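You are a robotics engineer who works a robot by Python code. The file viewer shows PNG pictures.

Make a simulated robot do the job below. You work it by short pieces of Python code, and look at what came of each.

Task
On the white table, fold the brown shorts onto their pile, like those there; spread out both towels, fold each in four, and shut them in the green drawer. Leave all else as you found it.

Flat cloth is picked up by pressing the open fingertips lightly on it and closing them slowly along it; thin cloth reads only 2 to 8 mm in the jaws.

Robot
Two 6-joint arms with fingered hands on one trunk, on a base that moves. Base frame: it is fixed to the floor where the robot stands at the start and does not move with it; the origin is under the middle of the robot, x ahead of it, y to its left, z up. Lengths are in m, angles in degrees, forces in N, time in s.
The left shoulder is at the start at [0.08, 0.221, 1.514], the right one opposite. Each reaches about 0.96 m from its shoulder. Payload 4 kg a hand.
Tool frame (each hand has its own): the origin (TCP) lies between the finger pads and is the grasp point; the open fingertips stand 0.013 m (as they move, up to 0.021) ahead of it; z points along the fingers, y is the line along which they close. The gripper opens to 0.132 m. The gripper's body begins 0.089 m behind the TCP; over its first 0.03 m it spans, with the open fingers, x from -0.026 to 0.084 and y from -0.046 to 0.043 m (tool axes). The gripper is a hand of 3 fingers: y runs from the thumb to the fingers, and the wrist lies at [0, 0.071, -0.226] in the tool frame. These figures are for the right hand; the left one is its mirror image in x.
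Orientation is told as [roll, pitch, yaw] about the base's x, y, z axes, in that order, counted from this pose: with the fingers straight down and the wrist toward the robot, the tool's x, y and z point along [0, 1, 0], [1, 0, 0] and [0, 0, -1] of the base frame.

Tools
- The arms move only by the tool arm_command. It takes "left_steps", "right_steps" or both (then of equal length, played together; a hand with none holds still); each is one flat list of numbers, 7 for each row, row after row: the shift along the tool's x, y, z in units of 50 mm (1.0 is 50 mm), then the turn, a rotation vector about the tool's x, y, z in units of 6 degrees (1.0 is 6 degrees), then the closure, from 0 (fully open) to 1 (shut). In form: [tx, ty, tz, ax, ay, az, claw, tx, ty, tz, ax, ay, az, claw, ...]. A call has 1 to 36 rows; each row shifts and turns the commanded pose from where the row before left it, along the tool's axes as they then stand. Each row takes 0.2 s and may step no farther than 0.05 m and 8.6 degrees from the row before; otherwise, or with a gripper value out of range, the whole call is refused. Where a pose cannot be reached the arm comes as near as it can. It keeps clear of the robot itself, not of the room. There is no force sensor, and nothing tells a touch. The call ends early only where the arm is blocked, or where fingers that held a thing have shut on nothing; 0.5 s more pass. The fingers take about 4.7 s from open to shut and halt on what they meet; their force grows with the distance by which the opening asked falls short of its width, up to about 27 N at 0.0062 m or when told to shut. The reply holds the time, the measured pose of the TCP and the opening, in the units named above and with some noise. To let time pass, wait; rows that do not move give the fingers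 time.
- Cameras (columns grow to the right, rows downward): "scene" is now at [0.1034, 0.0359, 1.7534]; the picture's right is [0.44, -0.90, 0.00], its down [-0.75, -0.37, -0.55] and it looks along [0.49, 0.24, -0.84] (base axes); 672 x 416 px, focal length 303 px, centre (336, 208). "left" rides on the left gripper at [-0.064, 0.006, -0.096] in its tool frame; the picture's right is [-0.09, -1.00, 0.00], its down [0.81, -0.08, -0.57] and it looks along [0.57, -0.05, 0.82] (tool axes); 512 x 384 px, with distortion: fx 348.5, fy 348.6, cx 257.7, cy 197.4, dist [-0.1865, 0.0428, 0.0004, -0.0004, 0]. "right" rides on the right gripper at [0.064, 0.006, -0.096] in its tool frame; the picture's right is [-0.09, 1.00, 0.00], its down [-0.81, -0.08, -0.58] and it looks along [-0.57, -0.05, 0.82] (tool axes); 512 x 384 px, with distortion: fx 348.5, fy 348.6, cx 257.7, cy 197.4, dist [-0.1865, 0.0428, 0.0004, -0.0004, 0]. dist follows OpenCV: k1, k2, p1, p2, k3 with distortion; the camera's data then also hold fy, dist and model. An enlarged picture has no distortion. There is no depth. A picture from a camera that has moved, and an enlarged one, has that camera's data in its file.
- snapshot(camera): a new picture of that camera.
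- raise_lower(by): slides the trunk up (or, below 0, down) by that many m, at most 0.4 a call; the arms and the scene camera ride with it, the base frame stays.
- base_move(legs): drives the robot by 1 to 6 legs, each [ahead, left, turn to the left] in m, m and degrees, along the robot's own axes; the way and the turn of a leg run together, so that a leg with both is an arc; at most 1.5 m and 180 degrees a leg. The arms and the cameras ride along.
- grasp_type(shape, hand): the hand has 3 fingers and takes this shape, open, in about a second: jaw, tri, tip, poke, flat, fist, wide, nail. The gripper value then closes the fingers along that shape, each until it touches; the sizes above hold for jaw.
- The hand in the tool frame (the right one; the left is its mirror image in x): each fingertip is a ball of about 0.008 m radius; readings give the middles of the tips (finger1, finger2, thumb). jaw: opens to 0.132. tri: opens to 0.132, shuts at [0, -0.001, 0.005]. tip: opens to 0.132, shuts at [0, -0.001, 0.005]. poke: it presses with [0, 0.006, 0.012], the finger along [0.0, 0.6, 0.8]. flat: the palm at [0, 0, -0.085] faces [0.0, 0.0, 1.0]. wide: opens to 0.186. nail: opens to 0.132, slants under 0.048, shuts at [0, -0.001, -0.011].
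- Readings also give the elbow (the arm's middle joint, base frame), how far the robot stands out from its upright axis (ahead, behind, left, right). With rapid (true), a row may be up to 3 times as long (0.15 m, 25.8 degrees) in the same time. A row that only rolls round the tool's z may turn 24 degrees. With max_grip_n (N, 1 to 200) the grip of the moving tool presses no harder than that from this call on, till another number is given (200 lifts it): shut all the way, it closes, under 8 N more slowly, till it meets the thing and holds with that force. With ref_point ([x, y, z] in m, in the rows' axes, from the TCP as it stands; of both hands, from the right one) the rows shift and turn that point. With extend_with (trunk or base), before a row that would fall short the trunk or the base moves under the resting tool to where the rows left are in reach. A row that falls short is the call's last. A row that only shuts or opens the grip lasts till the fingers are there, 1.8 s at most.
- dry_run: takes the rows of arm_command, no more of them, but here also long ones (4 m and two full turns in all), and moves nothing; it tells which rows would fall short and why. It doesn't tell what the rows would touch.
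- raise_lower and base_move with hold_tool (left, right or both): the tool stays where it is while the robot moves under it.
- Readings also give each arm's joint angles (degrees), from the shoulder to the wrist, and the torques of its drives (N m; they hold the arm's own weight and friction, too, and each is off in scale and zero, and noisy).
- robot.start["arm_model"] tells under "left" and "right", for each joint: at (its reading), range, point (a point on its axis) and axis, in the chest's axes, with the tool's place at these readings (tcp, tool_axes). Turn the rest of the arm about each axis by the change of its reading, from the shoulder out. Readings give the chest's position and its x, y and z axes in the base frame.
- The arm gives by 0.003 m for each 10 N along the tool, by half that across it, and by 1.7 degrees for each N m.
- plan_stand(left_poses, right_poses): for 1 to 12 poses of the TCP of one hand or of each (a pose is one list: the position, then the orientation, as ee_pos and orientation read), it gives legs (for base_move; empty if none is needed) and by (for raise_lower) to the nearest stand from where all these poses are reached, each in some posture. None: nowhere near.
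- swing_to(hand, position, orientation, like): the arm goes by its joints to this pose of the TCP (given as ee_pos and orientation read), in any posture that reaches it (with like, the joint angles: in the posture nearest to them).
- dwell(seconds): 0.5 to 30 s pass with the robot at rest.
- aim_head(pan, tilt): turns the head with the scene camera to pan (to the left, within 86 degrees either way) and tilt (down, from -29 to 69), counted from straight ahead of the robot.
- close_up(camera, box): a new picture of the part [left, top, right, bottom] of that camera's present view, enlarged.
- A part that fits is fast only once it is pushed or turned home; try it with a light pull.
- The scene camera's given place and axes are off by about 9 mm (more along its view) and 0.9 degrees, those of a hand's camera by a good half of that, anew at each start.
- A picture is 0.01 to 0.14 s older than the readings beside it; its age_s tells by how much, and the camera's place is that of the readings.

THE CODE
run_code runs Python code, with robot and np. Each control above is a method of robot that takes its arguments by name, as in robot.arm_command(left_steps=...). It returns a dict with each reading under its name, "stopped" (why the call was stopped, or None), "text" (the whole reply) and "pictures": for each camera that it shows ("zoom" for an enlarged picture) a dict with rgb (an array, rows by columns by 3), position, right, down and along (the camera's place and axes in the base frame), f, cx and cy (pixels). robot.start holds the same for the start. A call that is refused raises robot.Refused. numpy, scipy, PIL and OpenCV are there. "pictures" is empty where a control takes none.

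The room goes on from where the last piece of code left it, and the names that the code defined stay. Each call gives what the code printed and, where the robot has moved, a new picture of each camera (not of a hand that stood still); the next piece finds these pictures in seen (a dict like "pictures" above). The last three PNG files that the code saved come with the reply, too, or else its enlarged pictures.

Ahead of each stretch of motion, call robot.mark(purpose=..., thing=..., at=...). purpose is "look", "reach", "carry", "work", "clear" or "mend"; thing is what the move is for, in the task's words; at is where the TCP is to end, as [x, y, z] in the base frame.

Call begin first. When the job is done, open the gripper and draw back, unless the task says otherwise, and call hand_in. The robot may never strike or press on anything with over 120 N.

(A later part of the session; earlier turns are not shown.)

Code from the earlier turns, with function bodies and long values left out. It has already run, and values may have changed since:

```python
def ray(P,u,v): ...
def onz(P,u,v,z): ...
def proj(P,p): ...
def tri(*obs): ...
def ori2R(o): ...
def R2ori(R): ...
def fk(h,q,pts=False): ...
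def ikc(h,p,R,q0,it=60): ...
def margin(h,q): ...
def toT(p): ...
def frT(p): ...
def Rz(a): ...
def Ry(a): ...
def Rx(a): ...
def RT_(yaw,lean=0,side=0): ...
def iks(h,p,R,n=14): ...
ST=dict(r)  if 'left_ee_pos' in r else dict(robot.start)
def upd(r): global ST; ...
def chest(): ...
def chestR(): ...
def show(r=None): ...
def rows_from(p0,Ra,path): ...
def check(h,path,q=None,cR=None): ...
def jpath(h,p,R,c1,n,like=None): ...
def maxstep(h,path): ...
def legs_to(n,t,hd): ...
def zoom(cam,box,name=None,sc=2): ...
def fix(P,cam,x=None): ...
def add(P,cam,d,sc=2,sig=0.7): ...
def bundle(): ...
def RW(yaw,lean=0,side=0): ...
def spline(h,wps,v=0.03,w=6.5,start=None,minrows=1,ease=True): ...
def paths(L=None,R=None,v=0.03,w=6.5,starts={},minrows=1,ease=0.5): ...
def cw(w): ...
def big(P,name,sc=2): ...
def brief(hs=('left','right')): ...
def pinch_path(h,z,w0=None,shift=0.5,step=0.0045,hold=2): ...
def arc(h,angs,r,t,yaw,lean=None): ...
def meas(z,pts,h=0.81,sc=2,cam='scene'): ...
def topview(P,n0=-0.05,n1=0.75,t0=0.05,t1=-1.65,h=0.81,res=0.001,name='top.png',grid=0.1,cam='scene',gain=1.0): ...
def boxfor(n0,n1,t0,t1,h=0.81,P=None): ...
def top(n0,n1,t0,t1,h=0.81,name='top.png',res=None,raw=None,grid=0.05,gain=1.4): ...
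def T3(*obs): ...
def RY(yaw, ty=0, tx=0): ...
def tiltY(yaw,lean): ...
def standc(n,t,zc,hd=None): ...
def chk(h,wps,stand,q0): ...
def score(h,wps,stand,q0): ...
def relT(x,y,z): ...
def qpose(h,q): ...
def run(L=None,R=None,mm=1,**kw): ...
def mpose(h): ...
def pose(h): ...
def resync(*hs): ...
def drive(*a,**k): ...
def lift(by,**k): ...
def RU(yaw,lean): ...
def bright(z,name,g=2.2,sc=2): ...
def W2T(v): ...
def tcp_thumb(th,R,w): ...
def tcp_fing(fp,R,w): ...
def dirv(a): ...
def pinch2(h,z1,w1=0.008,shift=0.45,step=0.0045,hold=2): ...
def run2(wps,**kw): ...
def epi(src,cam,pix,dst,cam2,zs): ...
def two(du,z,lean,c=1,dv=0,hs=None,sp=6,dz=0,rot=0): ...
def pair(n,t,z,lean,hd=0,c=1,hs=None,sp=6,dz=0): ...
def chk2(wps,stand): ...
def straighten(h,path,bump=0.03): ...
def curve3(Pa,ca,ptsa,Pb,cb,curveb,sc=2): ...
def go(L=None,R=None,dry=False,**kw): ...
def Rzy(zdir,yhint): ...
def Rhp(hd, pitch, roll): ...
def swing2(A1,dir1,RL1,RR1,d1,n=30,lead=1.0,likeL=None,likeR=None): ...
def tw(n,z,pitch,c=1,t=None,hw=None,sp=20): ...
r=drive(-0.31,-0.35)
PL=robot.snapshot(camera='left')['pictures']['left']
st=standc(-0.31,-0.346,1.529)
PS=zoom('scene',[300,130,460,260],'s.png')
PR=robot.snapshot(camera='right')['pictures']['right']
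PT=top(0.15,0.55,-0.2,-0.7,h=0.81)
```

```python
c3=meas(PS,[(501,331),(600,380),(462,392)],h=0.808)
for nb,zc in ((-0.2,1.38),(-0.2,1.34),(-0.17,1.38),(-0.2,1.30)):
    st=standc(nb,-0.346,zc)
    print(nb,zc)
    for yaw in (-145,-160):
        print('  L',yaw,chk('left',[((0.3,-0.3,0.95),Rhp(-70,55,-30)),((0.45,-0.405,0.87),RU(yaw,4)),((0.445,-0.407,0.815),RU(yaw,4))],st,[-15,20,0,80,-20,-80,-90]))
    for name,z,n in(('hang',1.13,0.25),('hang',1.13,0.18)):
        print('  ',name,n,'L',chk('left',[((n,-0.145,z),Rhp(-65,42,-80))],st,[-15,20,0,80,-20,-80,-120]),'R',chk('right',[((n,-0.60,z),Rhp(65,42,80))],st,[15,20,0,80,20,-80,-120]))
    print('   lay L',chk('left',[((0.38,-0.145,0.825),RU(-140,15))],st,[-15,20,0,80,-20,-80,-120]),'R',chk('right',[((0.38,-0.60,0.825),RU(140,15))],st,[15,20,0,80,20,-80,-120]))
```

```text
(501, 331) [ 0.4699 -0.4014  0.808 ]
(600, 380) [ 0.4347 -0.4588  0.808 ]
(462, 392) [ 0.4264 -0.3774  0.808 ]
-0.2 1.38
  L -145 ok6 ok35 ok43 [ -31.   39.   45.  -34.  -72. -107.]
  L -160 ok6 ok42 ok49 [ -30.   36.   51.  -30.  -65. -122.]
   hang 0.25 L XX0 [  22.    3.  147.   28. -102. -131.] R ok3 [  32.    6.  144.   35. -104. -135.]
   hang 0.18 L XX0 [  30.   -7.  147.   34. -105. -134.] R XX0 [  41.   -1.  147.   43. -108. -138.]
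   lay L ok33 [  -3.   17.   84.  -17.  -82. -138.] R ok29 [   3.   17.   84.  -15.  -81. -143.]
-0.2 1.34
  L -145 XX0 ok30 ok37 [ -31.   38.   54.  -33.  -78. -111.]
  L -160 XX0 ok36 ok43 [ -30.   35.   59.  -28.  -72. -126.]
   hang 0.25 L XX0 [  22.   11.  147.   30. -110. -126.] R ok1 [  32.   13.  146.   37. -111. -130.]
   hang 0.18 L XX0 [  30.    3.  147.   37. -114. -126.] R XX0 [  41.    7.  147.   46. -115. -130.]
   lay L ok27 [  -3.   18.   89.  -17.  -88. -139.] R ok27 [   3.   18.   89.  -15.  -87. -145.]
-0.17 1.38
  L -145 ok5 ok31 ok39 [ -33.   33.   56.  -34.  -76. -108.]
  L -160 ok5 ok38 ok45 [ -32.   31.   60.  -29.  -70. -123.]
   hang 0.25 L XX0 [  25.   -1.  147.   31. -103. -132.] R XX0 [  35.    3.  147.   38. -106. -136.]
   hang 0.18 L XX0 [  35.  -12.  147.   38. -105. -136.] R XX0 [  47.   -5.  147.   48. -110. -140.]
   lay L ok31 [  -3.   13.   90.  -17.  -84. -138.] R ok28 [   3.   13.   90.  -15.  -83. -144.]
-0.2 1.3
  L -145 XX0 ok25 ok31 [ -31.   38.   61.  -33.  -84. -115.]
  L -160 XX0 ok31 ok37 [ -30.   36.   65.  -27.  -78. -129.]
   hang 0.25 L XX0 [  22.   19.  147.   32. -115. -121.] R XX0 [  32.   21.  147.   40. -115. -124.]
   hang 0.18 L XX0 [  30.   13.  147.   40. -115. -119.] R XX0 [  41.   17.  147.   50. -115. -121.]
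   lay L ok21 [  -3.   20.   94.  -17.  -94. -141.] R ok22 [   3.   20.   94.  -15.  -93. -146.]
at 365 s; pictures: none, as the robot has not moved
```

```python
for nb,zc in ((-0.2,1.42),(-0.22,1.40),(-0.18,1.44)):
    st=standc(nb,-0.346,zc);print(nb,zc,'pinch',chk('left',[((0.445,-0.407,0.815),RU(-160,4))],st,[-30,36,0,51,-30,-65,-122]))
    for n in (0.18,0.23):
      for yaw,lean,side in ((150,0,45),(150,10,35),(160,-10,50),(140,0,55),(165,0,30)):
        print('   hang',n,yaw,lean,side,'L',chk('left',[((n,-0.145,1.115),RW(-yaw,lean,-side))],st,[15,10,0,120,20,-90,-130]),'R',chk('right',[((n,-0.60,1.115),RW(yaw,lean,side))],st,[15,10,0,120,20,-90,-130]))
    for n in (0.46,0.50):
        print('   lay',n,chk('left',[((n,-0.145,0.822),RU(-135,8))],st,[-15,20,0,80,-20,-80,-120]),'R',chk('right',[((n,-0.60,0.822),RU(135,8))],st,[15,20,0,80,20,-80,-120]))
```

```text
-0.2 1.42 pinch ok37 [ -30.   39.   39.  -32.  -58. -117.]
   hang 0.18 150 0 45 L ok1 [  26.   -1.  145.   35. -114. -139.] R XX0 [  35.    3.  141.   40. -115. -144.]
   hang 0.18 150 10 35 L XX0 [  20.   -7.  147.   21. -106. -141.] R XX0 [  32.   -4.  147.   29. -109. -147.]
   hang 0.18 160 -10 50 L XX0 [  28.    3.  137.   49. -115. -145.] R XX0 [  36.    7.  132.   52. -115. -149.]
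   hang 0.18 140 0 55 L XX0 [  30.   -1.  141.   41. -115. -129.] R XX0 [  38.    3.  136.   45. -115. -134.]
   hang 0.18 165 0 30 L XX0 [  19.   -1.  147.   28. -112. -154.] R ok0 [  29.    2.  146.   34. -115. -160.]
   hang 0.23 150 0 45 L ok3 [  22.    5.  137.   33. -112. -137.] R ok1 [  30.    8.  134.   37. -114. -142.]
   hang 0.23 150 10 35 L ok1 [  17.   -0.  146.   18. -105. -139.] R ok4 [  27.    2.  143.   25. -107. -145.]
   hang 0.23 160 -10 50 L ok2 [  24.    9.  129.   46. -113. -145.] R XX0 [  31.   12.  125.   49. -115. -149.]
   hang 0.23 140 0 55 L ok1 [  26.    5.  133.   38. -114. -127.] R XX0 [  33.    8.  129.   41. -115. -132.]
   hang 0.23 165 0 30 L ok5 [  16.    6.  142.   25. -110. -153.] R ok3 [  25.    8.  139.   31. -112. -158.]
   lay 0.46 ok47 [  -5.   28.   59.  -26.  -68. -124.] R ok42 [   0.   28.   59.  -24.  -66. -130.]
   lay 0.5 ok40 [  -4.   38.   42.  -27.  -61. -121.] R ok41 [   0.   37.   43.  -26.  -60. -127.]
-0.22 1.4 pinch ok34 [ -29.   43.   36.  -32.  -57. -118.]
   hang 0.18 150 0 45 L XX0 [  24.    5.  143.   35. -115. -135.] R XX0 [  33.    8.  139.   40. -115. -140.]
   hang 0.18 150 10 35 L XX0 [  19.   -1.  147.   20. -110. -139.] R XX0 [  30.    2.  147.   28. -112. -144.]
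   hang 0.18 160 -10 50 L XX0 [  26.    8.  135.   49. -115. -142.] R XX0 [  34.   11.  131.   53. -115. -146.]
   hang 0.18 140 0 55 L XX0 [  28.    4.  139.   41. -115. -125.] R XX0 [  36.    8.  135.   45. -115. -130.]
   hang 0.18 165 0 30 L XX0 [  17.    5.  147.   27. -115. -152.] R XX0 [  27.    8.  145.   34. -115. -156.]
   hang 0.23 150 0 45 L ok1 [  21.   10.  135.   33. -114. -135.] R XX0 [  28.   13.  132.   37. -115. -140.]
   hang 0.23 150 10 35 L ok3 [  15.    6.  144.   18. -108. -137.] R ok6 [  25.    8.  141.   24. -109. -143.]
   hang 0.23 160 -10 50 L ok1 [  23.   13.  127.   46. -114. -142.] R XX0 [  30.   16.  123.   49. -115. -146.]
   hang 0.23 140 0 55 L XX0 [  24.   10.  132.   38. -115. -125.] R XX0 [  31.   13.  128.   41. -115. -129.]
   hang 0.23 165 0 30 L ok2 [  15.   11.  140.   25. -113. -152.] R ok1 [  23.   13.  137.   30. -114. -156.]
   lay 0.46 ok47 [  -5.   32.   56.  -26.  -68. -125.] R ok42 [   0.   32.   57.  -24.  -67. -130.]
   lay 0.5 ok36 [  -4.   42.   38.  -27.  -61. -121.] R ok37 [   0.   42.   39.  -26.  -60. -126.]
-0.18 1.44 pinch ok39 [ -31.   36.   41.  -33.  -57. -115.]
   hang 0.18 150 0 45 L ok1 [  28.   -7.  146.   35. -111. -143.] R ok0 [  37.   -2.  142.   40. -115. -148.]
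   hang 0.18 150 10 35 L XX0 [  23.  -14.  147.   22. -101. -145.] R XX0 [  35.  -10.  147.   30. -105. -151.]
   hang 0.18 160 -10 50 L ok0 [  30.   -2.  138.   48. -115. -149.] R XX0 [  38.    2.  133.   52. -115. -153.]
   hang 0.18 140 0 55 L ok1 [  32.   -6.  142.   40. -114. -133.] R XX0 [  40.   -2.  137.   44. -115. -138.]
   hang 0.18 165 0 30 L XX0 [  21.   -7.  147.   28. -108. -158.] R XX0 [  32.   -3.  147.   35. -112. -163.]
   hang 0.23 150 0 45 L ok6 [  24.   -0.  139.   33. -109. -140.] R ok3 [  32.    3.  135.   37. -112. -146.]
   hang 0.23 150 10 35 L XX0 [  18.   -6.  147.   19. -101. -142.] R ok2 [  28.   -3.  145.   26. -103. -148.]
   hang 0.23 160 -10 50 L ok3 [  26.    4.  131.   46. -112. -148.] R ok0 [  33.    8.  126.   49. -115. -152.]
   hang 0.23 140 0 55 L ok3 [  27.    0.  135.   38. -112. -130.] R ok0 [  35.    4.  131.   41. -115. -136.]
   hang 0.23 165 0 30 L ok3 [  17.    0.  144.   25. -107. -156.] R ok6 [  26.    3.  141.   31. -109. -161.]
   lay 0.46 ok48 [  -5.   25.   61.  -26.  -66. -124.] R ok43 [   1.   25.   61.  -24.  -64. -129.]
   lay 0.5 ok44 [  -5.   34.   46.  -27.  -61. -121.] R ok45 [   0.   34.   47.  -26.  -59. -126.]
at 365 s; pictures: none, as the robot has not moved
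```

```python
RL3=RU(-160,4)
L=straighten('left',jpath('left',frT([0.345,-0.402,0.976]),RL3,cw(0.058),22,like=[-30,25,0,75,-30,-75,-130]),0.02)
print(check('left',L))
robot.mark(purpose='reach',thing='red towel',at=frT([0.455,-0.402,0.867]).tolist())
go(L=L)
r=drive(-0.2,-0.346);print(r['stopped'])
r=lift(1.42-chestR()[0][2]);print(r['stopped'])
brief();show()
PL=robot.snapshot(camera='left')['pictures']['left'];bright(PL,'l.png',1.2)
PR=robot.snapshot(camera='right')['pictures']['right'];bright(PR,'r.png',1.5)
PS=zoom('scene',boxfor(0.2,0.6,-0.22,-0.72,0.83),'s.png')
```

```text
{'err': np.float64(0.0), 'margin': np.float64(28.9), 'maxstep': np.float64(4.6), 'elbow_z': np.float64(1.153), 'q': [-29.0, 37.0, 0.0, 51.0, -29.0, -66.0, -124.0]}
None
None
l [ 0.4529 -0.4036  0.8677] [-0.2, -4.0, -170.6] w 0.057 tq 24.71 6.25 0.26 tipz [0.0057, 0.0049, 0.0036] tipy [0.0363, 0.036, -0.0382]
r [ 0.387  -0.614   1.0307] [-45.6, -35.4, 99.4] w 0.005 tq 12.25 7.34 0.51 tipz [0.0052, 0.002, 0.0007] tipy [0.0088, 0.0043, -0.005]
t 374.1 stopped None base [0.5118, 0.3911, -11.0] baseT [-0.2041 -0.3475] chest z 1.4201
  left T [ 0.4529 -0.4036  0.8677] ori [-0.2, -4.0, -170.6] w 0.057 q [-29.2, 36.7, 0.0, 52.6, -29.2, -66.8, -124.4]
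     tips [[-0.0119, 0.0363, 0.0057], [0.0121, 0.036, 0.0049], [0.0007, -0.0382, 0.0036]] tq [0.8, 24.71, -0.06, 6.25, -0.33, 0.26, -0.01]
  right T [ 0.387  -0.614   1.0307] ori [-45.6, -35.4, 99.4] w 0.005 q [19.1, 6.2, 0.0, 116.1, 10.4, -87.5, -97.6]
     tips [[0.0118, 0.0088, 0.0052], [-0.0115, 0.0043, 0.002], [0.0002, -0.005, 0.0007]] tq [0.0, 12.25, -0.08, 7.34, 0.37, 0.51, 0.15]
at 375 s; pictures: scene, right, left, l.png, r.png, s.png
```

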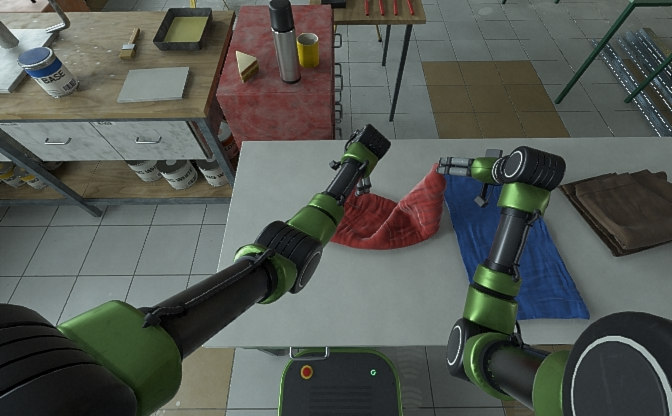

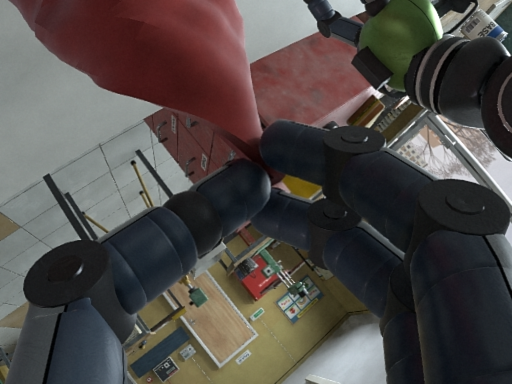

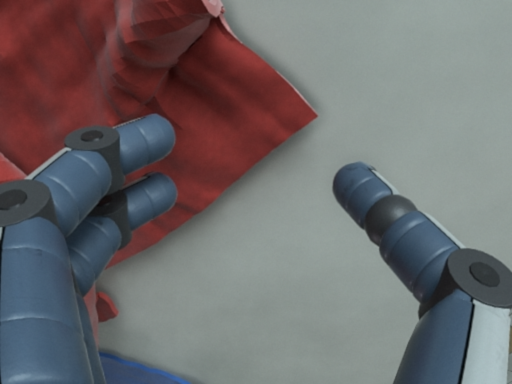

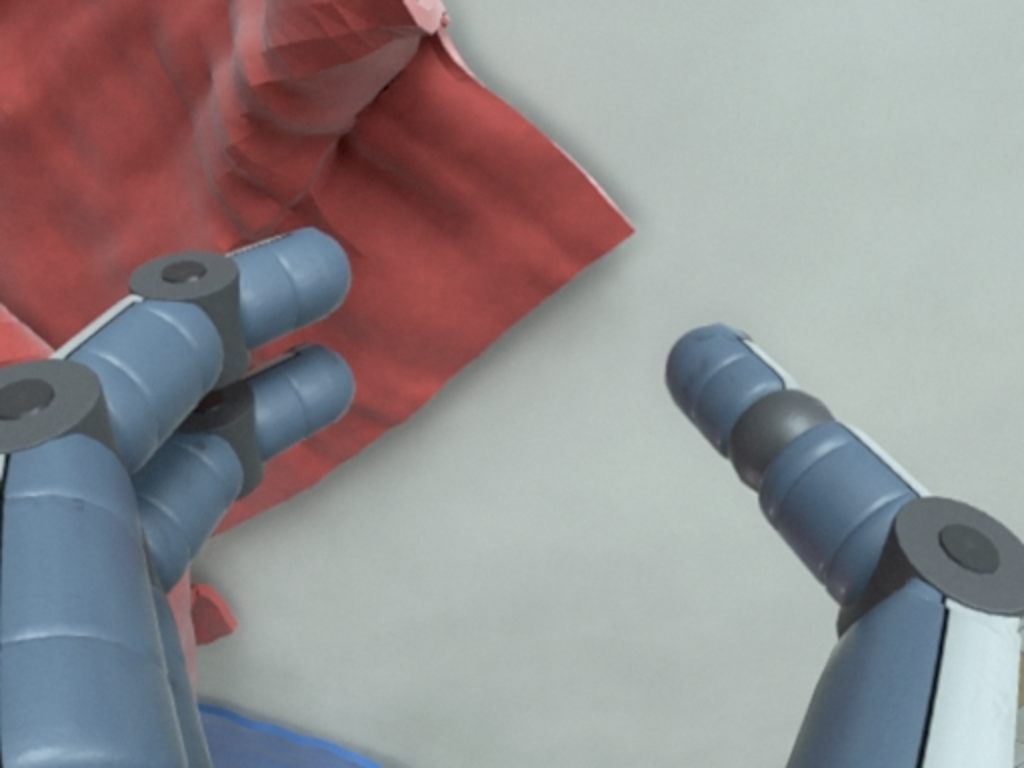

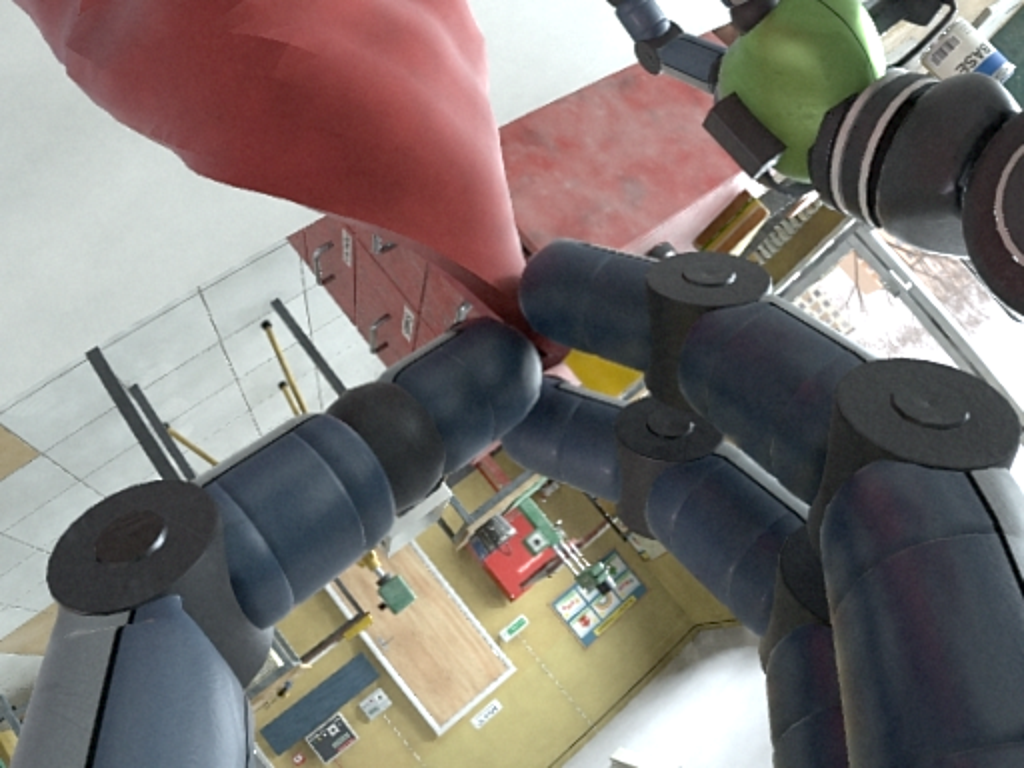

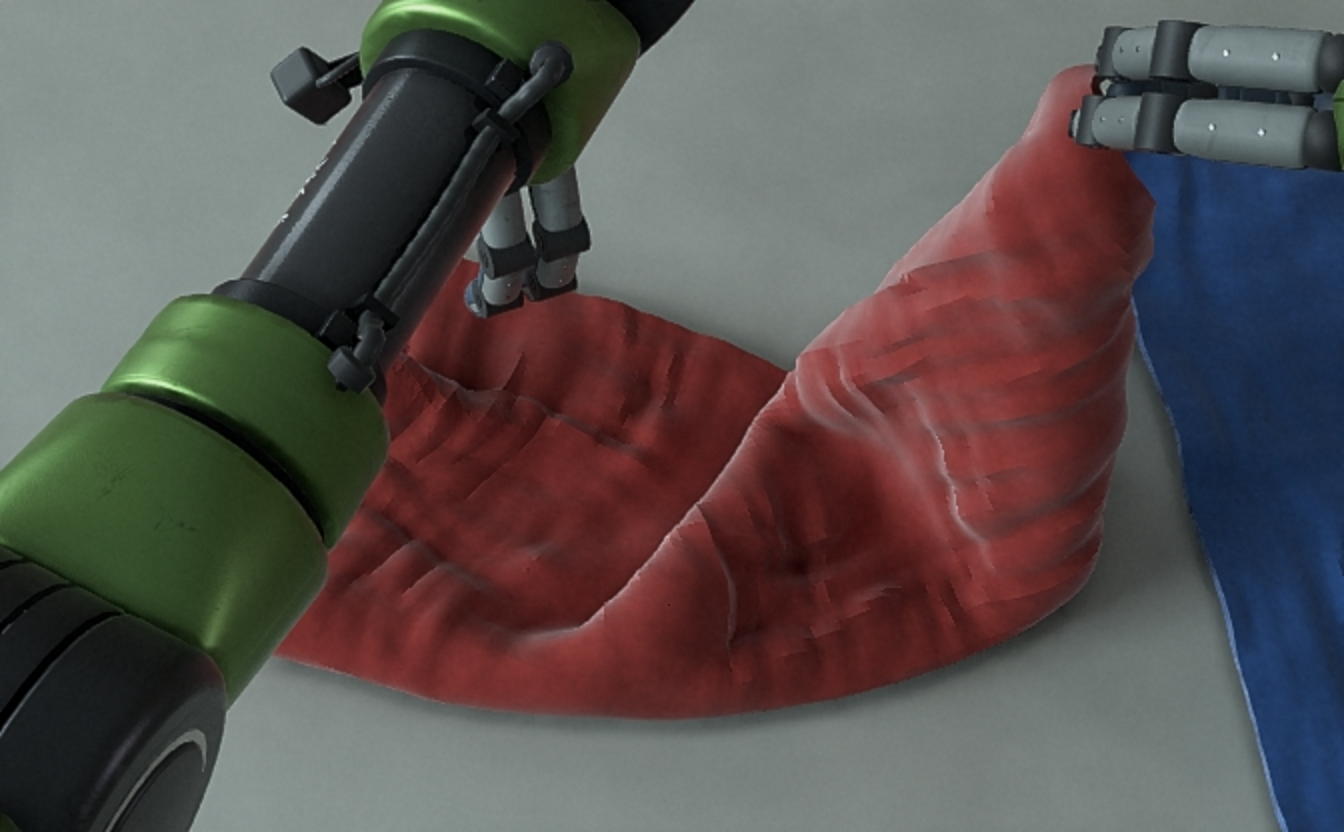

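```python
for h in (0.808,0.815): meas(PL,[(634,231),(430,400),(475,78)],h=h,cam='left')
c3=T3((PL,'left',634,231),(PT,'scene',*(2*proj(fix(PT,'scene'),frT([0.4699,-0.4014,0.808]))+0.5)))
w=0.057;RL3=RU(-153,4.5)
th=c3+0.013*np.array([np.cos(np.radians(27)),np.sin(np.radians(27)),0]);th[2]=0.8085
tL=tcp_thumb(th,RL3,w);print(tL,tL+W2T(RL3@np.array([0,w/2+0.008,0.005])))
robot.mark(purpose='reach',thing='red towel',at=frT(tL).tolist())
run(L=[(tL+[0.003,0.001,0.02],RL3,cw(0.058)),(tL,RL3,cw(0.058))],v=0.014)
PL=robot.snapshot(camera='left')['pictures']['left'];bright(PL,'l.png',1.3)
```

```text
(634, 231) [ 0.4755 -0.3906  0.808 ]
(430, 400) [ 0.4499 -0.4619  0.808 ]
(475, 78) [ 0.4257 -0.3749  0.808 ]
(634, 231) [ 0.4737 -0.3885  0.815 ]
(430, 400) [ 0.4491 -0.4567  0.815 ]
(475, 78) [ 0.426  -0.3735  0.815 ]
[ 0.4829 -0.4001  0.7863] [0.0032 0.0032]
[ 0.4619 -0.4108  0.8154] [ 0.4292 -0.4275  0.8133]
left 5 {'err': 0.0002, 'margin': 18.4, 'maxstep': 8.2, 'elbow_z': 1.153, 'q': [-29.0, 49.0, 0.0, 20.0, -37.0, -54.0, -105.0]}
l [ 0.464  -0.4114  0.8168] [0.0, -4.0, -163.4] w 0.0564 tq 21.74 4.42 0.22 tipz [0.0057, 0.0049, 0.0029] tipy [0.0363, 0.036, -0.0371]
at 377 s; pictures: scene, left, l.png
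```

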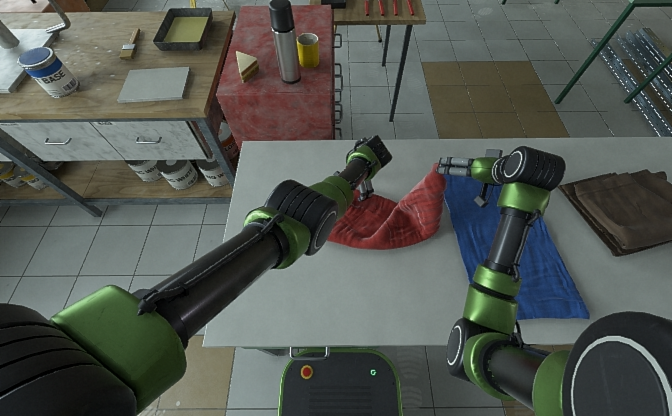

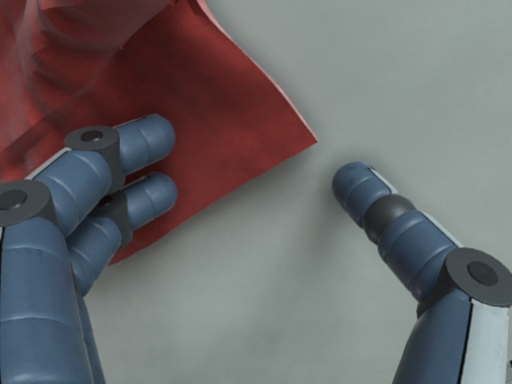

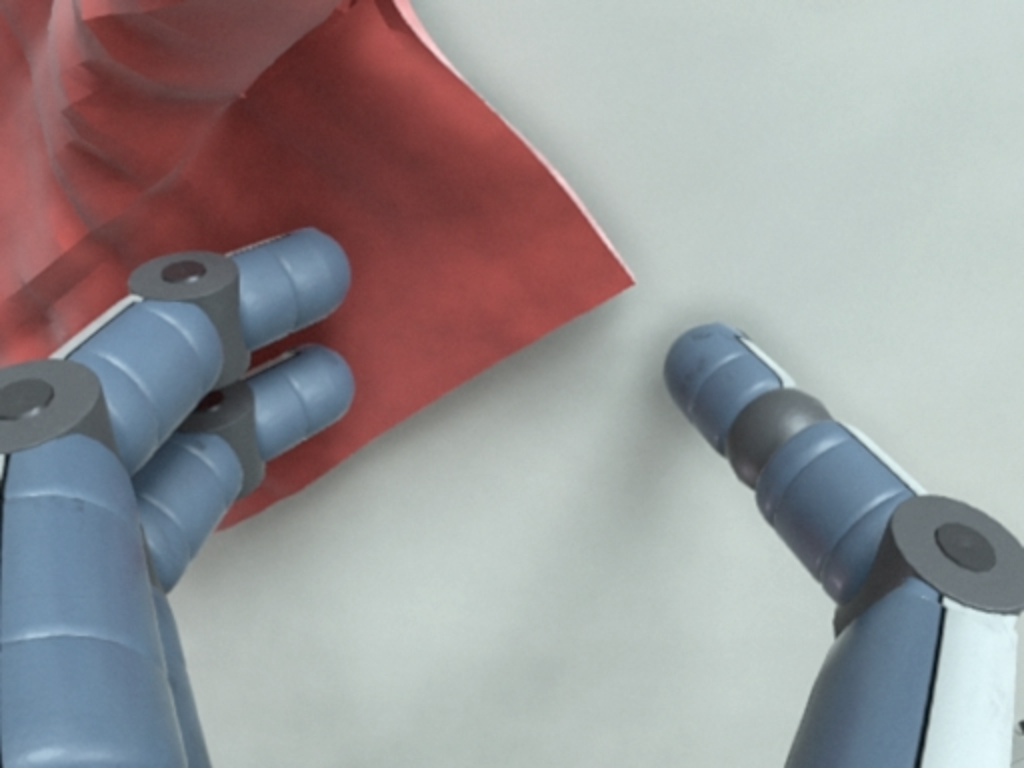

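```python
robot.mark(purpose='reach',thing='red towel',at=frT([0.443,-0.42,0.8125]).tolist())
pp=pinch2('left',0.8125,shift=0.42,step=0.004)
for k in range(len(pp)):
    q,Rq,c=pp[k]; q=q.copy(); q[2]=min(q[2],0.8138); pp[k]=(q,Rq,c)
print(check('left',pp))
go(L=pp); brief()
PL=robot.snapshot(camera='left')['pictures']['left'];bright(PL,'l.png',1.3)
```

```text
{'err': np.float64(0.0001), 'margin': np.float64(14.1), 'maxstep': np.float64(4.4), 'elbow_z': np.float64(1.177), 'q': [-31.0, 44.0, 0.0, 30.0, -35.0, -58.0, -107.0]}
l [ 0.443  -0.4207  0.8137] [0.1, -4.6, -163.5] w 0.0046 tq 22.47 4.41 -0.05 tipz [0.0017, 0.0025, 0.0003] tipy [0.0035, 0.0045, -0.0027]
r [ 0.3864 -0.6139  1.0299] [-45.5, -35.4, 99.4] w 0.005 tq 12.07 7.12 0.6 tipz [0.0052, 0.002, 0.0007] tipy [0.0088, 0.0043, -0.005]
at 381 s; pictures: scene, left, l.png
```

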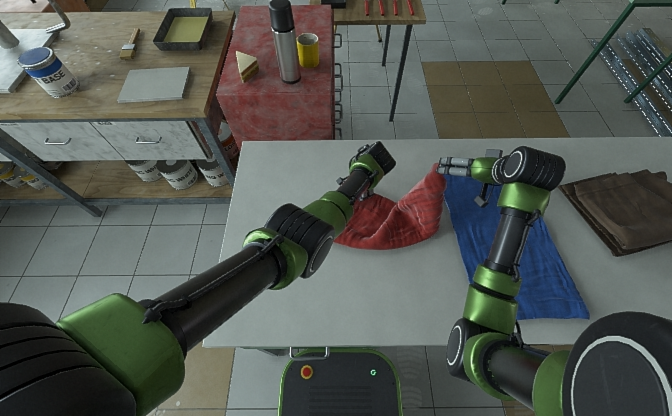

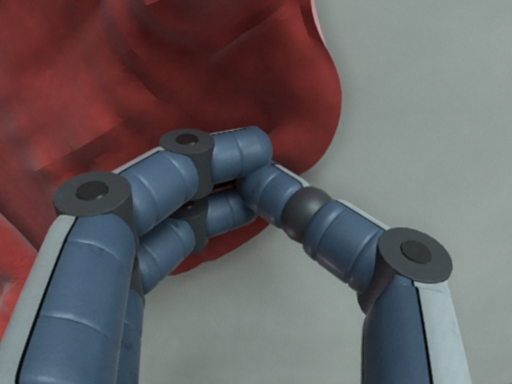

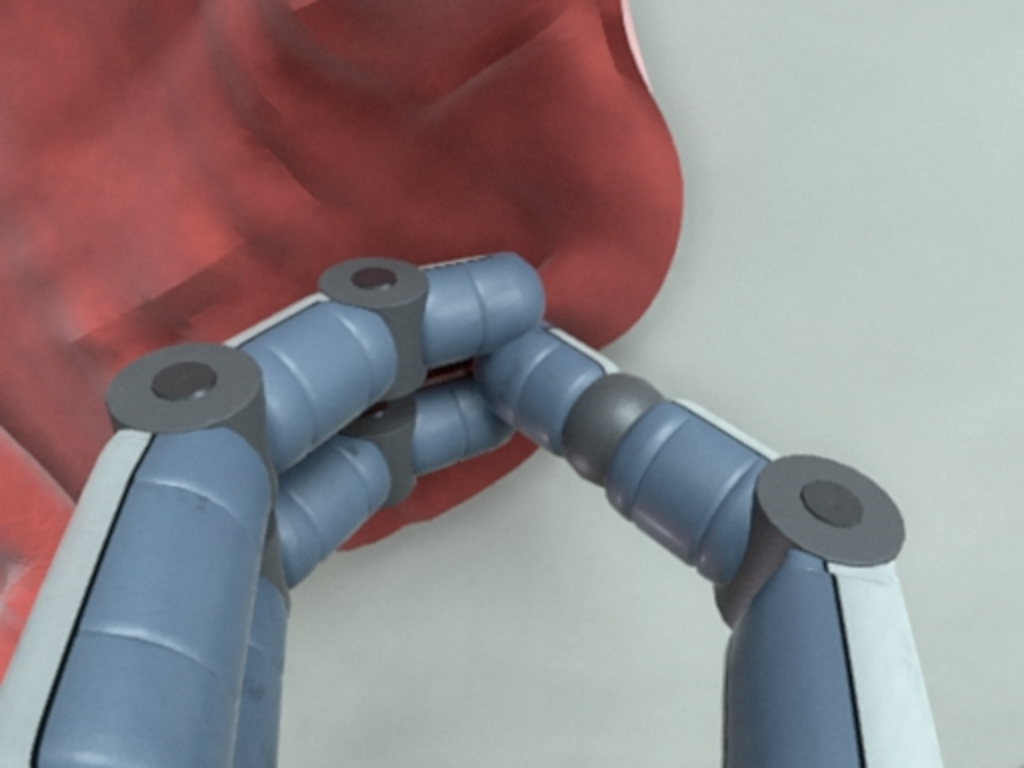

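```python
Z=zoom('left',[190,110,350,270]);bright(Z,'l.png',1.6)
Z2=zoom('scene',boxfor(0.39,0.50,-0.35,-0.47,0.81));bright(Z2,'s.png',1.6)
PR=robot.snapshot(camera='right')['pictures']['right'];bright(PR,'r.png',1.5)
show()
```

```text
t 380.6 stopped None base [0.5118, 0.3911, -11.0] baseT [-0.2041 -0.3475] chest z 1.4203
  left T [ 0.443  -0.4207  0.8137] ori [0.1, -4.6, -163.5] w 0.0046 q [-31.1, 42.6, 0.0, 32.6, -34.9, -59.7, -107.6]
     tips [[-0.0127, 0.0035, 0.0017], [0.0116, 0.0045, 0.0025], [-0.0006, -0.0027, 0.0003]] tq [0.4, 22.47, 0.14, 4.41, -0.12, -0.05, 0.0]
  right T [ 0.3864 -0.6139  1.0299] ori [-45.5, -35.4, 99.4] w 0.005 q [19.1, 6.2, 0.0, 115.8, 10.4, -87.4, -97.7]
     tips [[0.0118, 0.0088, 0.0052], [-0.0115, 0.0043, 0.002], [0.0002, -0.005, 0.0007]] tq [-0.46, 12.07, -0.14, 7.12, 0.37, 0.6, 0.14]
at 381 s; pictures: l.png, s.png, r.png
```

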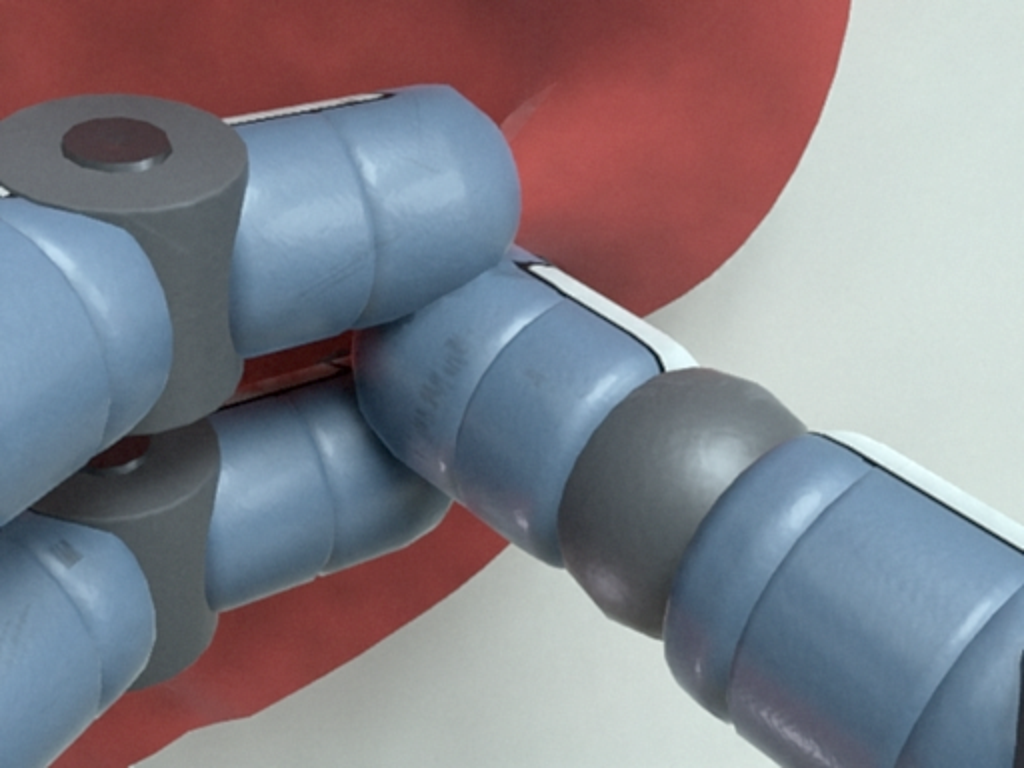

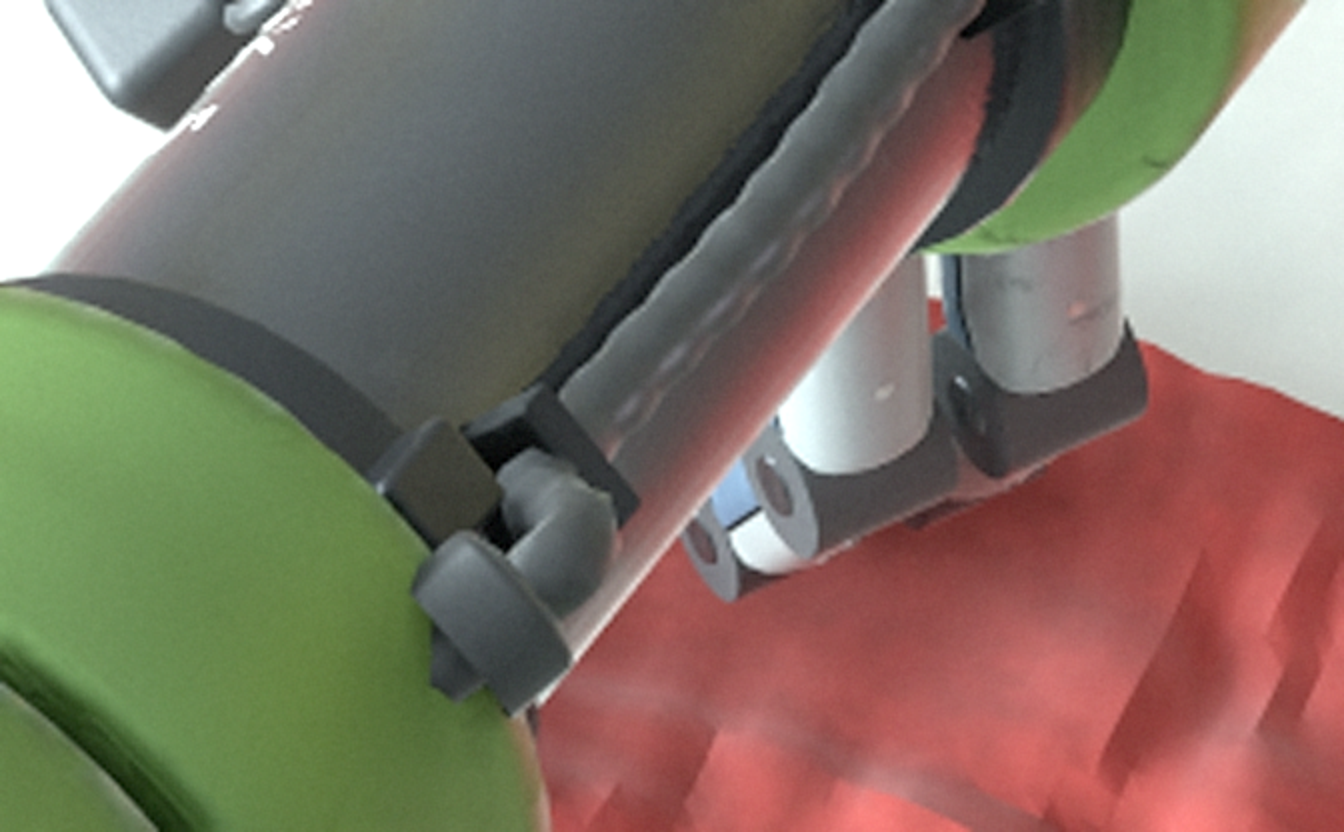

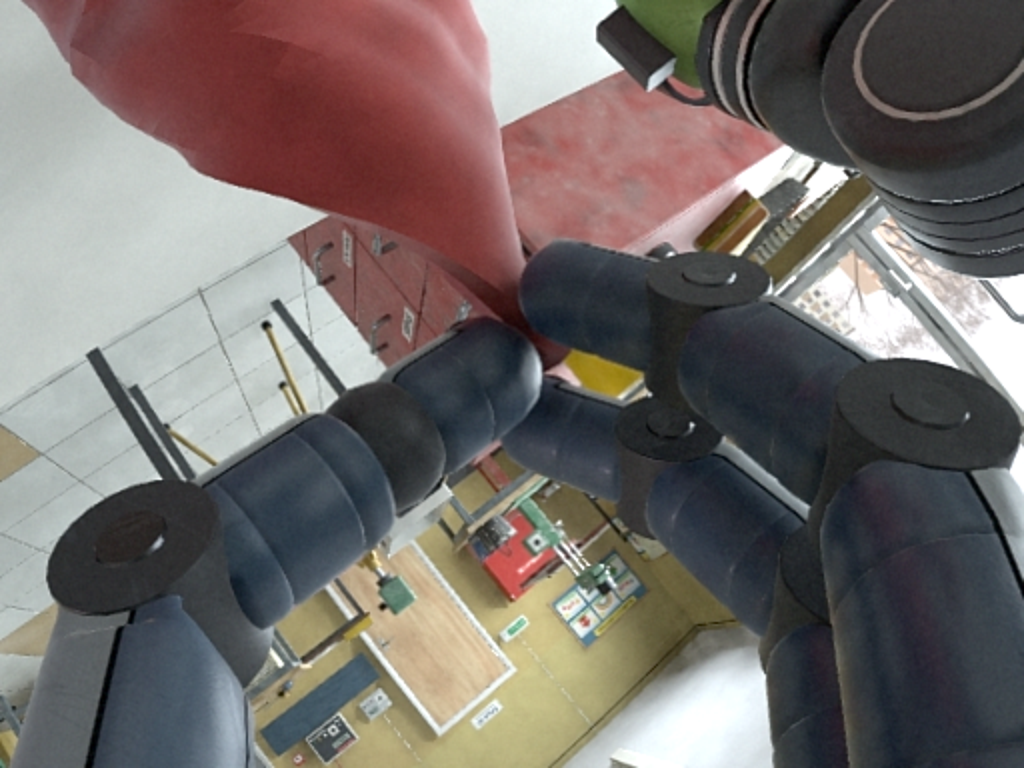

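```python
p,R=pose('left');pT=toT(p)
robot.mark(purpose='work',thing='red towel',at=frT(pT+[0,0,0.032]).tolist())
run(L=[(pT+[0.0,0.004,0.032],R,1)],v=0.008)
PL=robot.snapshot(camera='left')['pictures']['left'];bright(PL,'l.png',1.3)
```

```text
left 6 {'err': 0.0002, 'margin': 30.2, 'maxstep': 2.8, 'elbow_z': 1.155, 'q': [-31.0, 39.0, 0.0, 44.0, -32.0, -66.0, -113.0]}
STOPPED stopped in row 6 (left hand): the held thing left the tool; the commanded pose is now the measured one
l [ 0.4427 -0.4161  0.8435] [0.0, -4.6, -163.5] w 0.0 tq 24.79 6.09 0.08 tipz [0.004, 0.0037, 0.0019] tipy [0.0021, 0.0033, -0.0028]
at 382 s; pictures: scene, left, l.png
```

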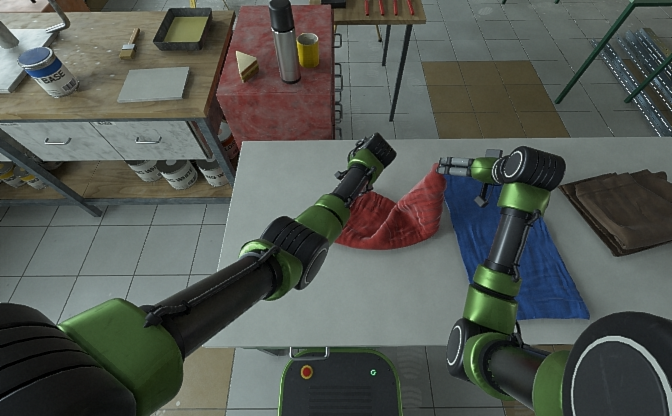

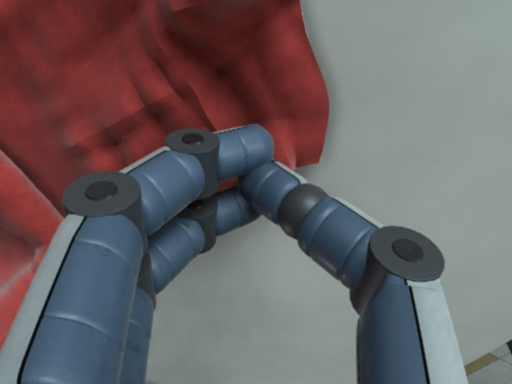

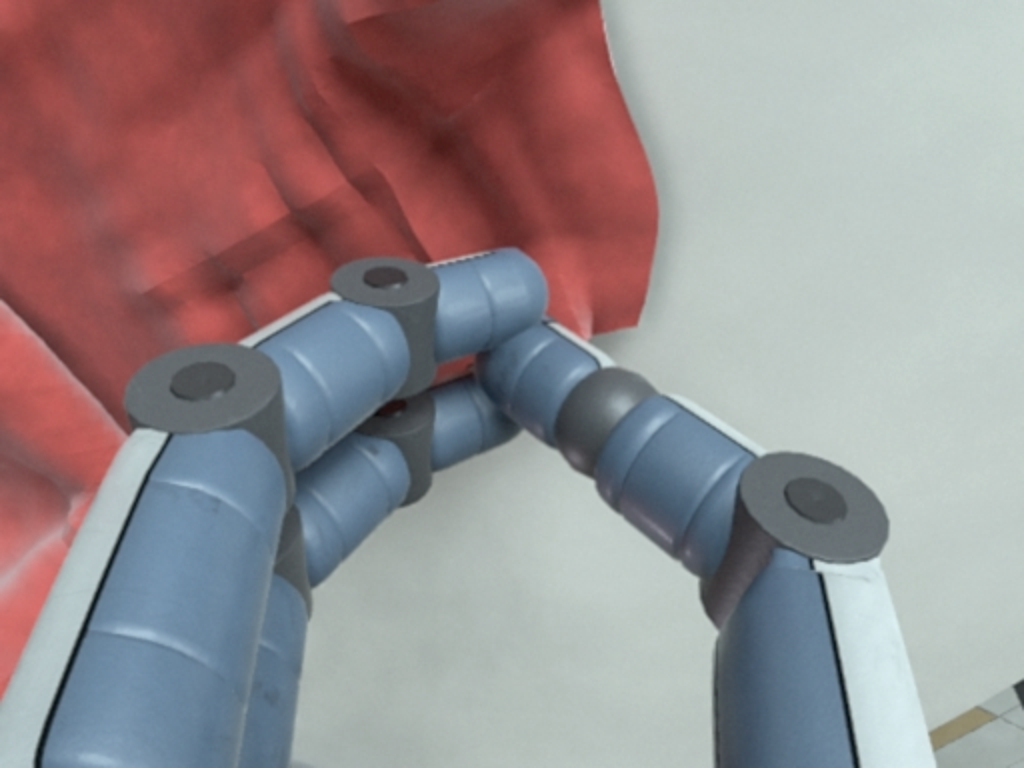

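```python
o=meas(PL,[(639,326),(658,200),(606,50),(592,335)],h=0.807,cam='left')
```

```text
(639, 326) [ 0.4712 -0.4119  0.807 ]
(658, 200) [ 0.4563 -0.3862  0.807 ]
(606, 50) [ 0.4302 -0.3683  0.807 ]
(592, 335) [ 0.464 -0.42   0.807]
at 382 s; pictures: none, as the robot has not moved
```

```python
w=0.048;yaw=-165;RL3=RU(yaw,1.5)
hv=np.array([np.cos(np.radians(yaw)),np.sin(np.radians(yaw)),0])
th=o[0]+0.008*hv;th[2]=0.8105
tL=tcp_thumb(th,RL3,w);print(tL,tL+W2T(RL3@np.array([0,w/2+0.008,0.005])))
tL[2]=0.8145
robot.mark(purpose='mend',thing='red towel',at=frT(tL).tolist())
run(L=[(tL+[0.004,0,0.02],RL3,cw(0.04)),(tL+[0,0,0.009],RL3,cw(w)),(tL,RL3,cw(w))],v=0.005,minrows=12)
PL=robot.snapshot(camera='left')['pictures']['left'];bright(PL,'l.png',1.3)
```

```text
[ 0.4322 -0.4223  0.8153] [ 0.4012 -0.4307  0.8112]
left 14 {'err': 0.0001, 'margin': 42.3, 'maxstep': 1.4, 'elbow_z': 1.133, 'q': [-32.0, 35.0, 0.0, 45.0, -33.0, -57.0, -120.0]}
l [ 0.4327 -0.4225  0.8169] [0.2, -1.5, -175.4] w 0.0468 tq 21.13 4.37 0.31 tipz [0.0047, 0.0052, 0.0039] tipy [0.0315, 0.0321, -0.0314]
at 386 s; pictures: scene, left, l.png
```

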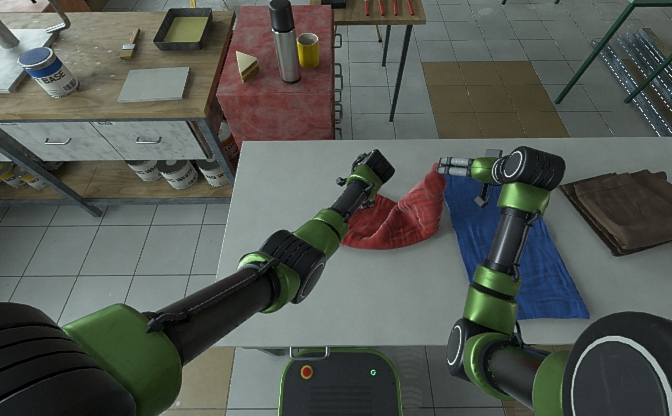

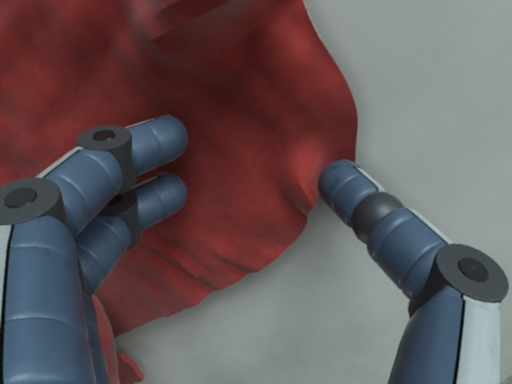

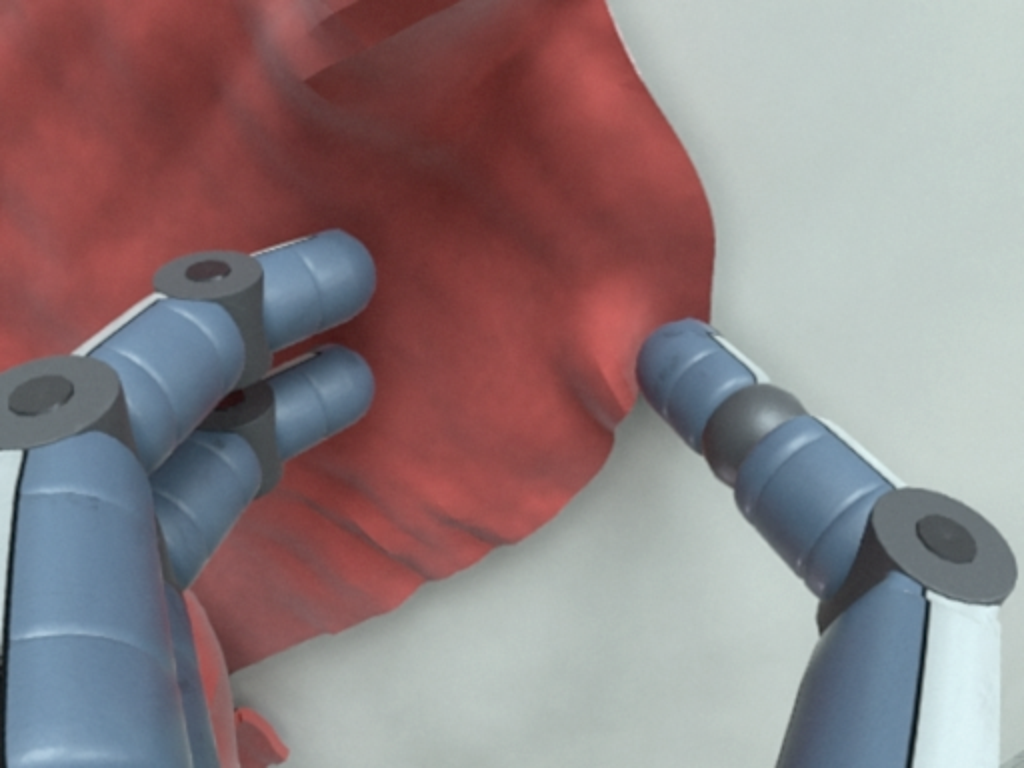

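```python
robot.mark(purpose='mend',thing='red towel',at=frT([0.422,-0.425,0.8135]).tolist())
pp=pinch2('left',0.8135,shift=0.25,step=0.003)
print(check('left',pp),len(pp))
go(L=pp); brief()
PL=robot.snapshot(camera='left')['pictures']['left'];bright(PL,'l.png',1.3)
```

```text
{'err': np.float64(0.0001), 'margin': np.float64(43.0), 'maxstep': np.float64(1.6), 'elbow_z': np.float64(1.13), 'q': [-33.0, 34.0, 0.0, 48.0, -33.0, -58.0, -120.0]} 18
l [ 0.4233 -0.4247  0.8149] [0.2, -1.6, -175.5] w 0.008 tq 20.28 5.04 0.06 tipz [0.0035, 0.0036, 0.0014] tipy [0.0084, 0.0081, -0.0056]
r [ 0.3865 -0.6139  1.0299] [-45.5, -35.4, 99.4] w 0.005 tq 12.04 7.43 0.56 tipz [0.0052, 0.002, 0.0007] tipy [0.0088, 0.0043, -0.005]
at 392 s; pictures: scene, left, l.png
```

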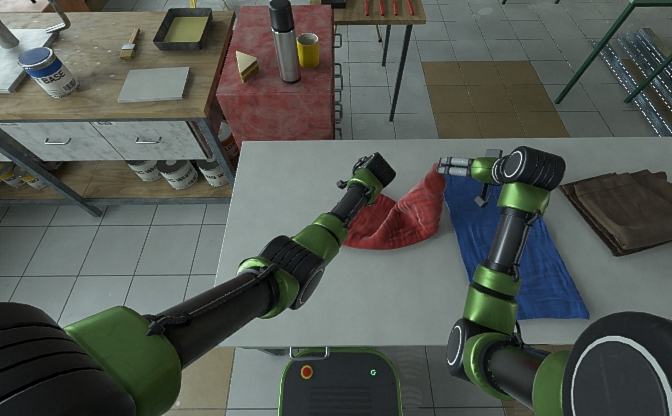

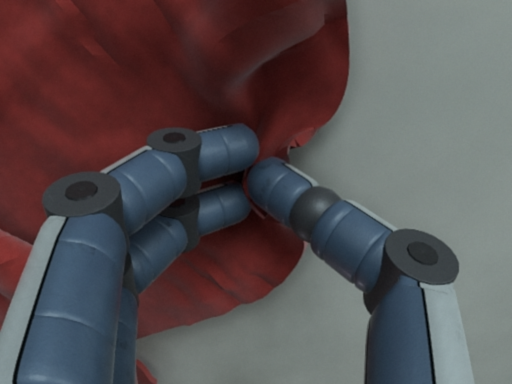

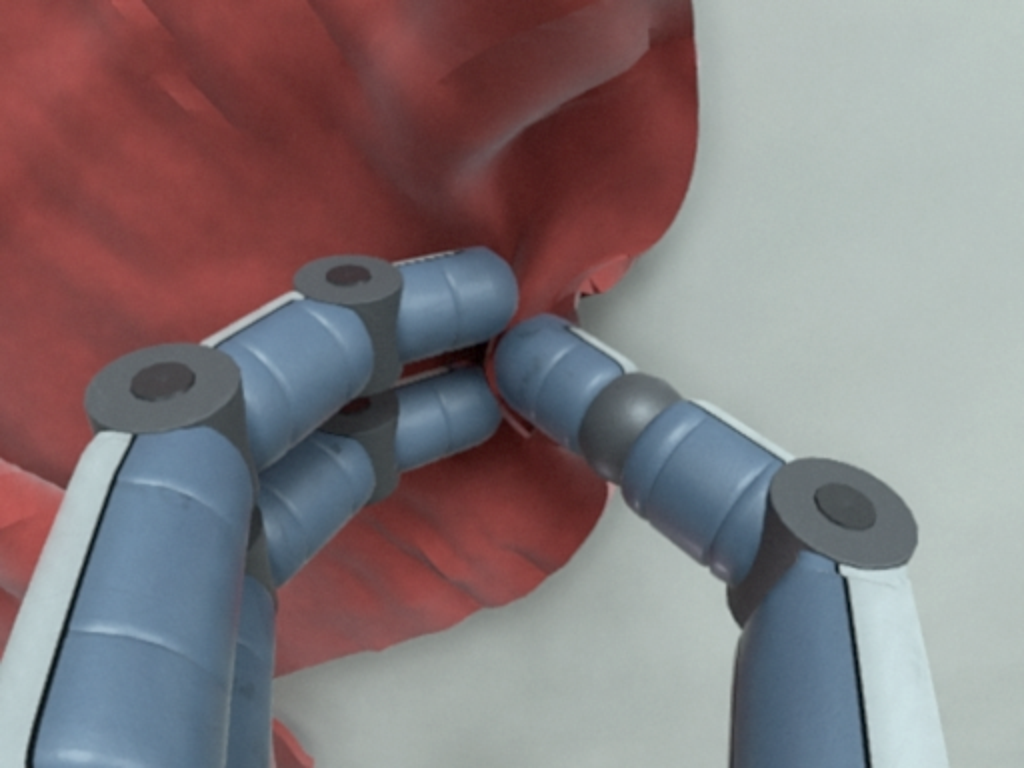

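```python
p,R=pose('left');pT=toT(p)
robot.mark(purpose='work',thing='red towel',at=frT([0.28,-0.175,1.125]).tolist())
run2([((pT+[0,0.006,0.045],RW(-163,0,-4),1),((0.383,-0.613,1.04),Rhp(51,36,48),1)),
      (((0.37,-0.29,1.0),RW(-156,3,-22),1),((0.34,-0.605,1.09),RW(135,20,42),1)),
      (((0.28,-0.175,1.125),RW(-150,6,-38),1),((0.28,-0.595,1.125),RW(150,8,40),1))],v=0.022,w=5)
robot.dwell(seconds=1.0)
PL=robot.snapshot(camera='left')['pictures']['left'];bright(PL,'l.png',1.3)
PR=robot.snapshot(camera='right')['pictures']['right'];bright(PR,'r.png',1.5)
PS=zoom('scene',[216,110,486,280],'s.png')
```

```text
left 25 {'err': 0.0002, 'margin': 8.0, 'maxstep': 5.2, 'elbow_z': 1.057, 'q': [12.0, 9.0, 0.0, 136.0, 18.0, -107.0, -135.0]}
right 25 {'err': 0.0002, 'margin': 8.9, 'maxstep': 2.6, 'elbow_z': 1.052, 'q': [23.0, 11.0, 0.0, 133.0, 27.0, -106.0, -140.0]}
l [ 0.2799 -0.1749  1.1248] [36.1, -13.7, -162.9] w 0.0056 tq 12.57 4.87 0.53 tipz [0.0036, 0.0034, -0.0008] tipy [0.0055, 0.0065, -0.0051]
r [ 0.2802 -0.5941  1.125 ] [-38.7, -13.3, 141.1] w 0.0032 tq 11.48 5.76 0.58 tipz [0.0052, 0.0029, 0.0004] tipy [0.0088, 0.0043, -0.0038]
at 400 s; pictures: scene, right, left, l.png, r.png, s.png
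```

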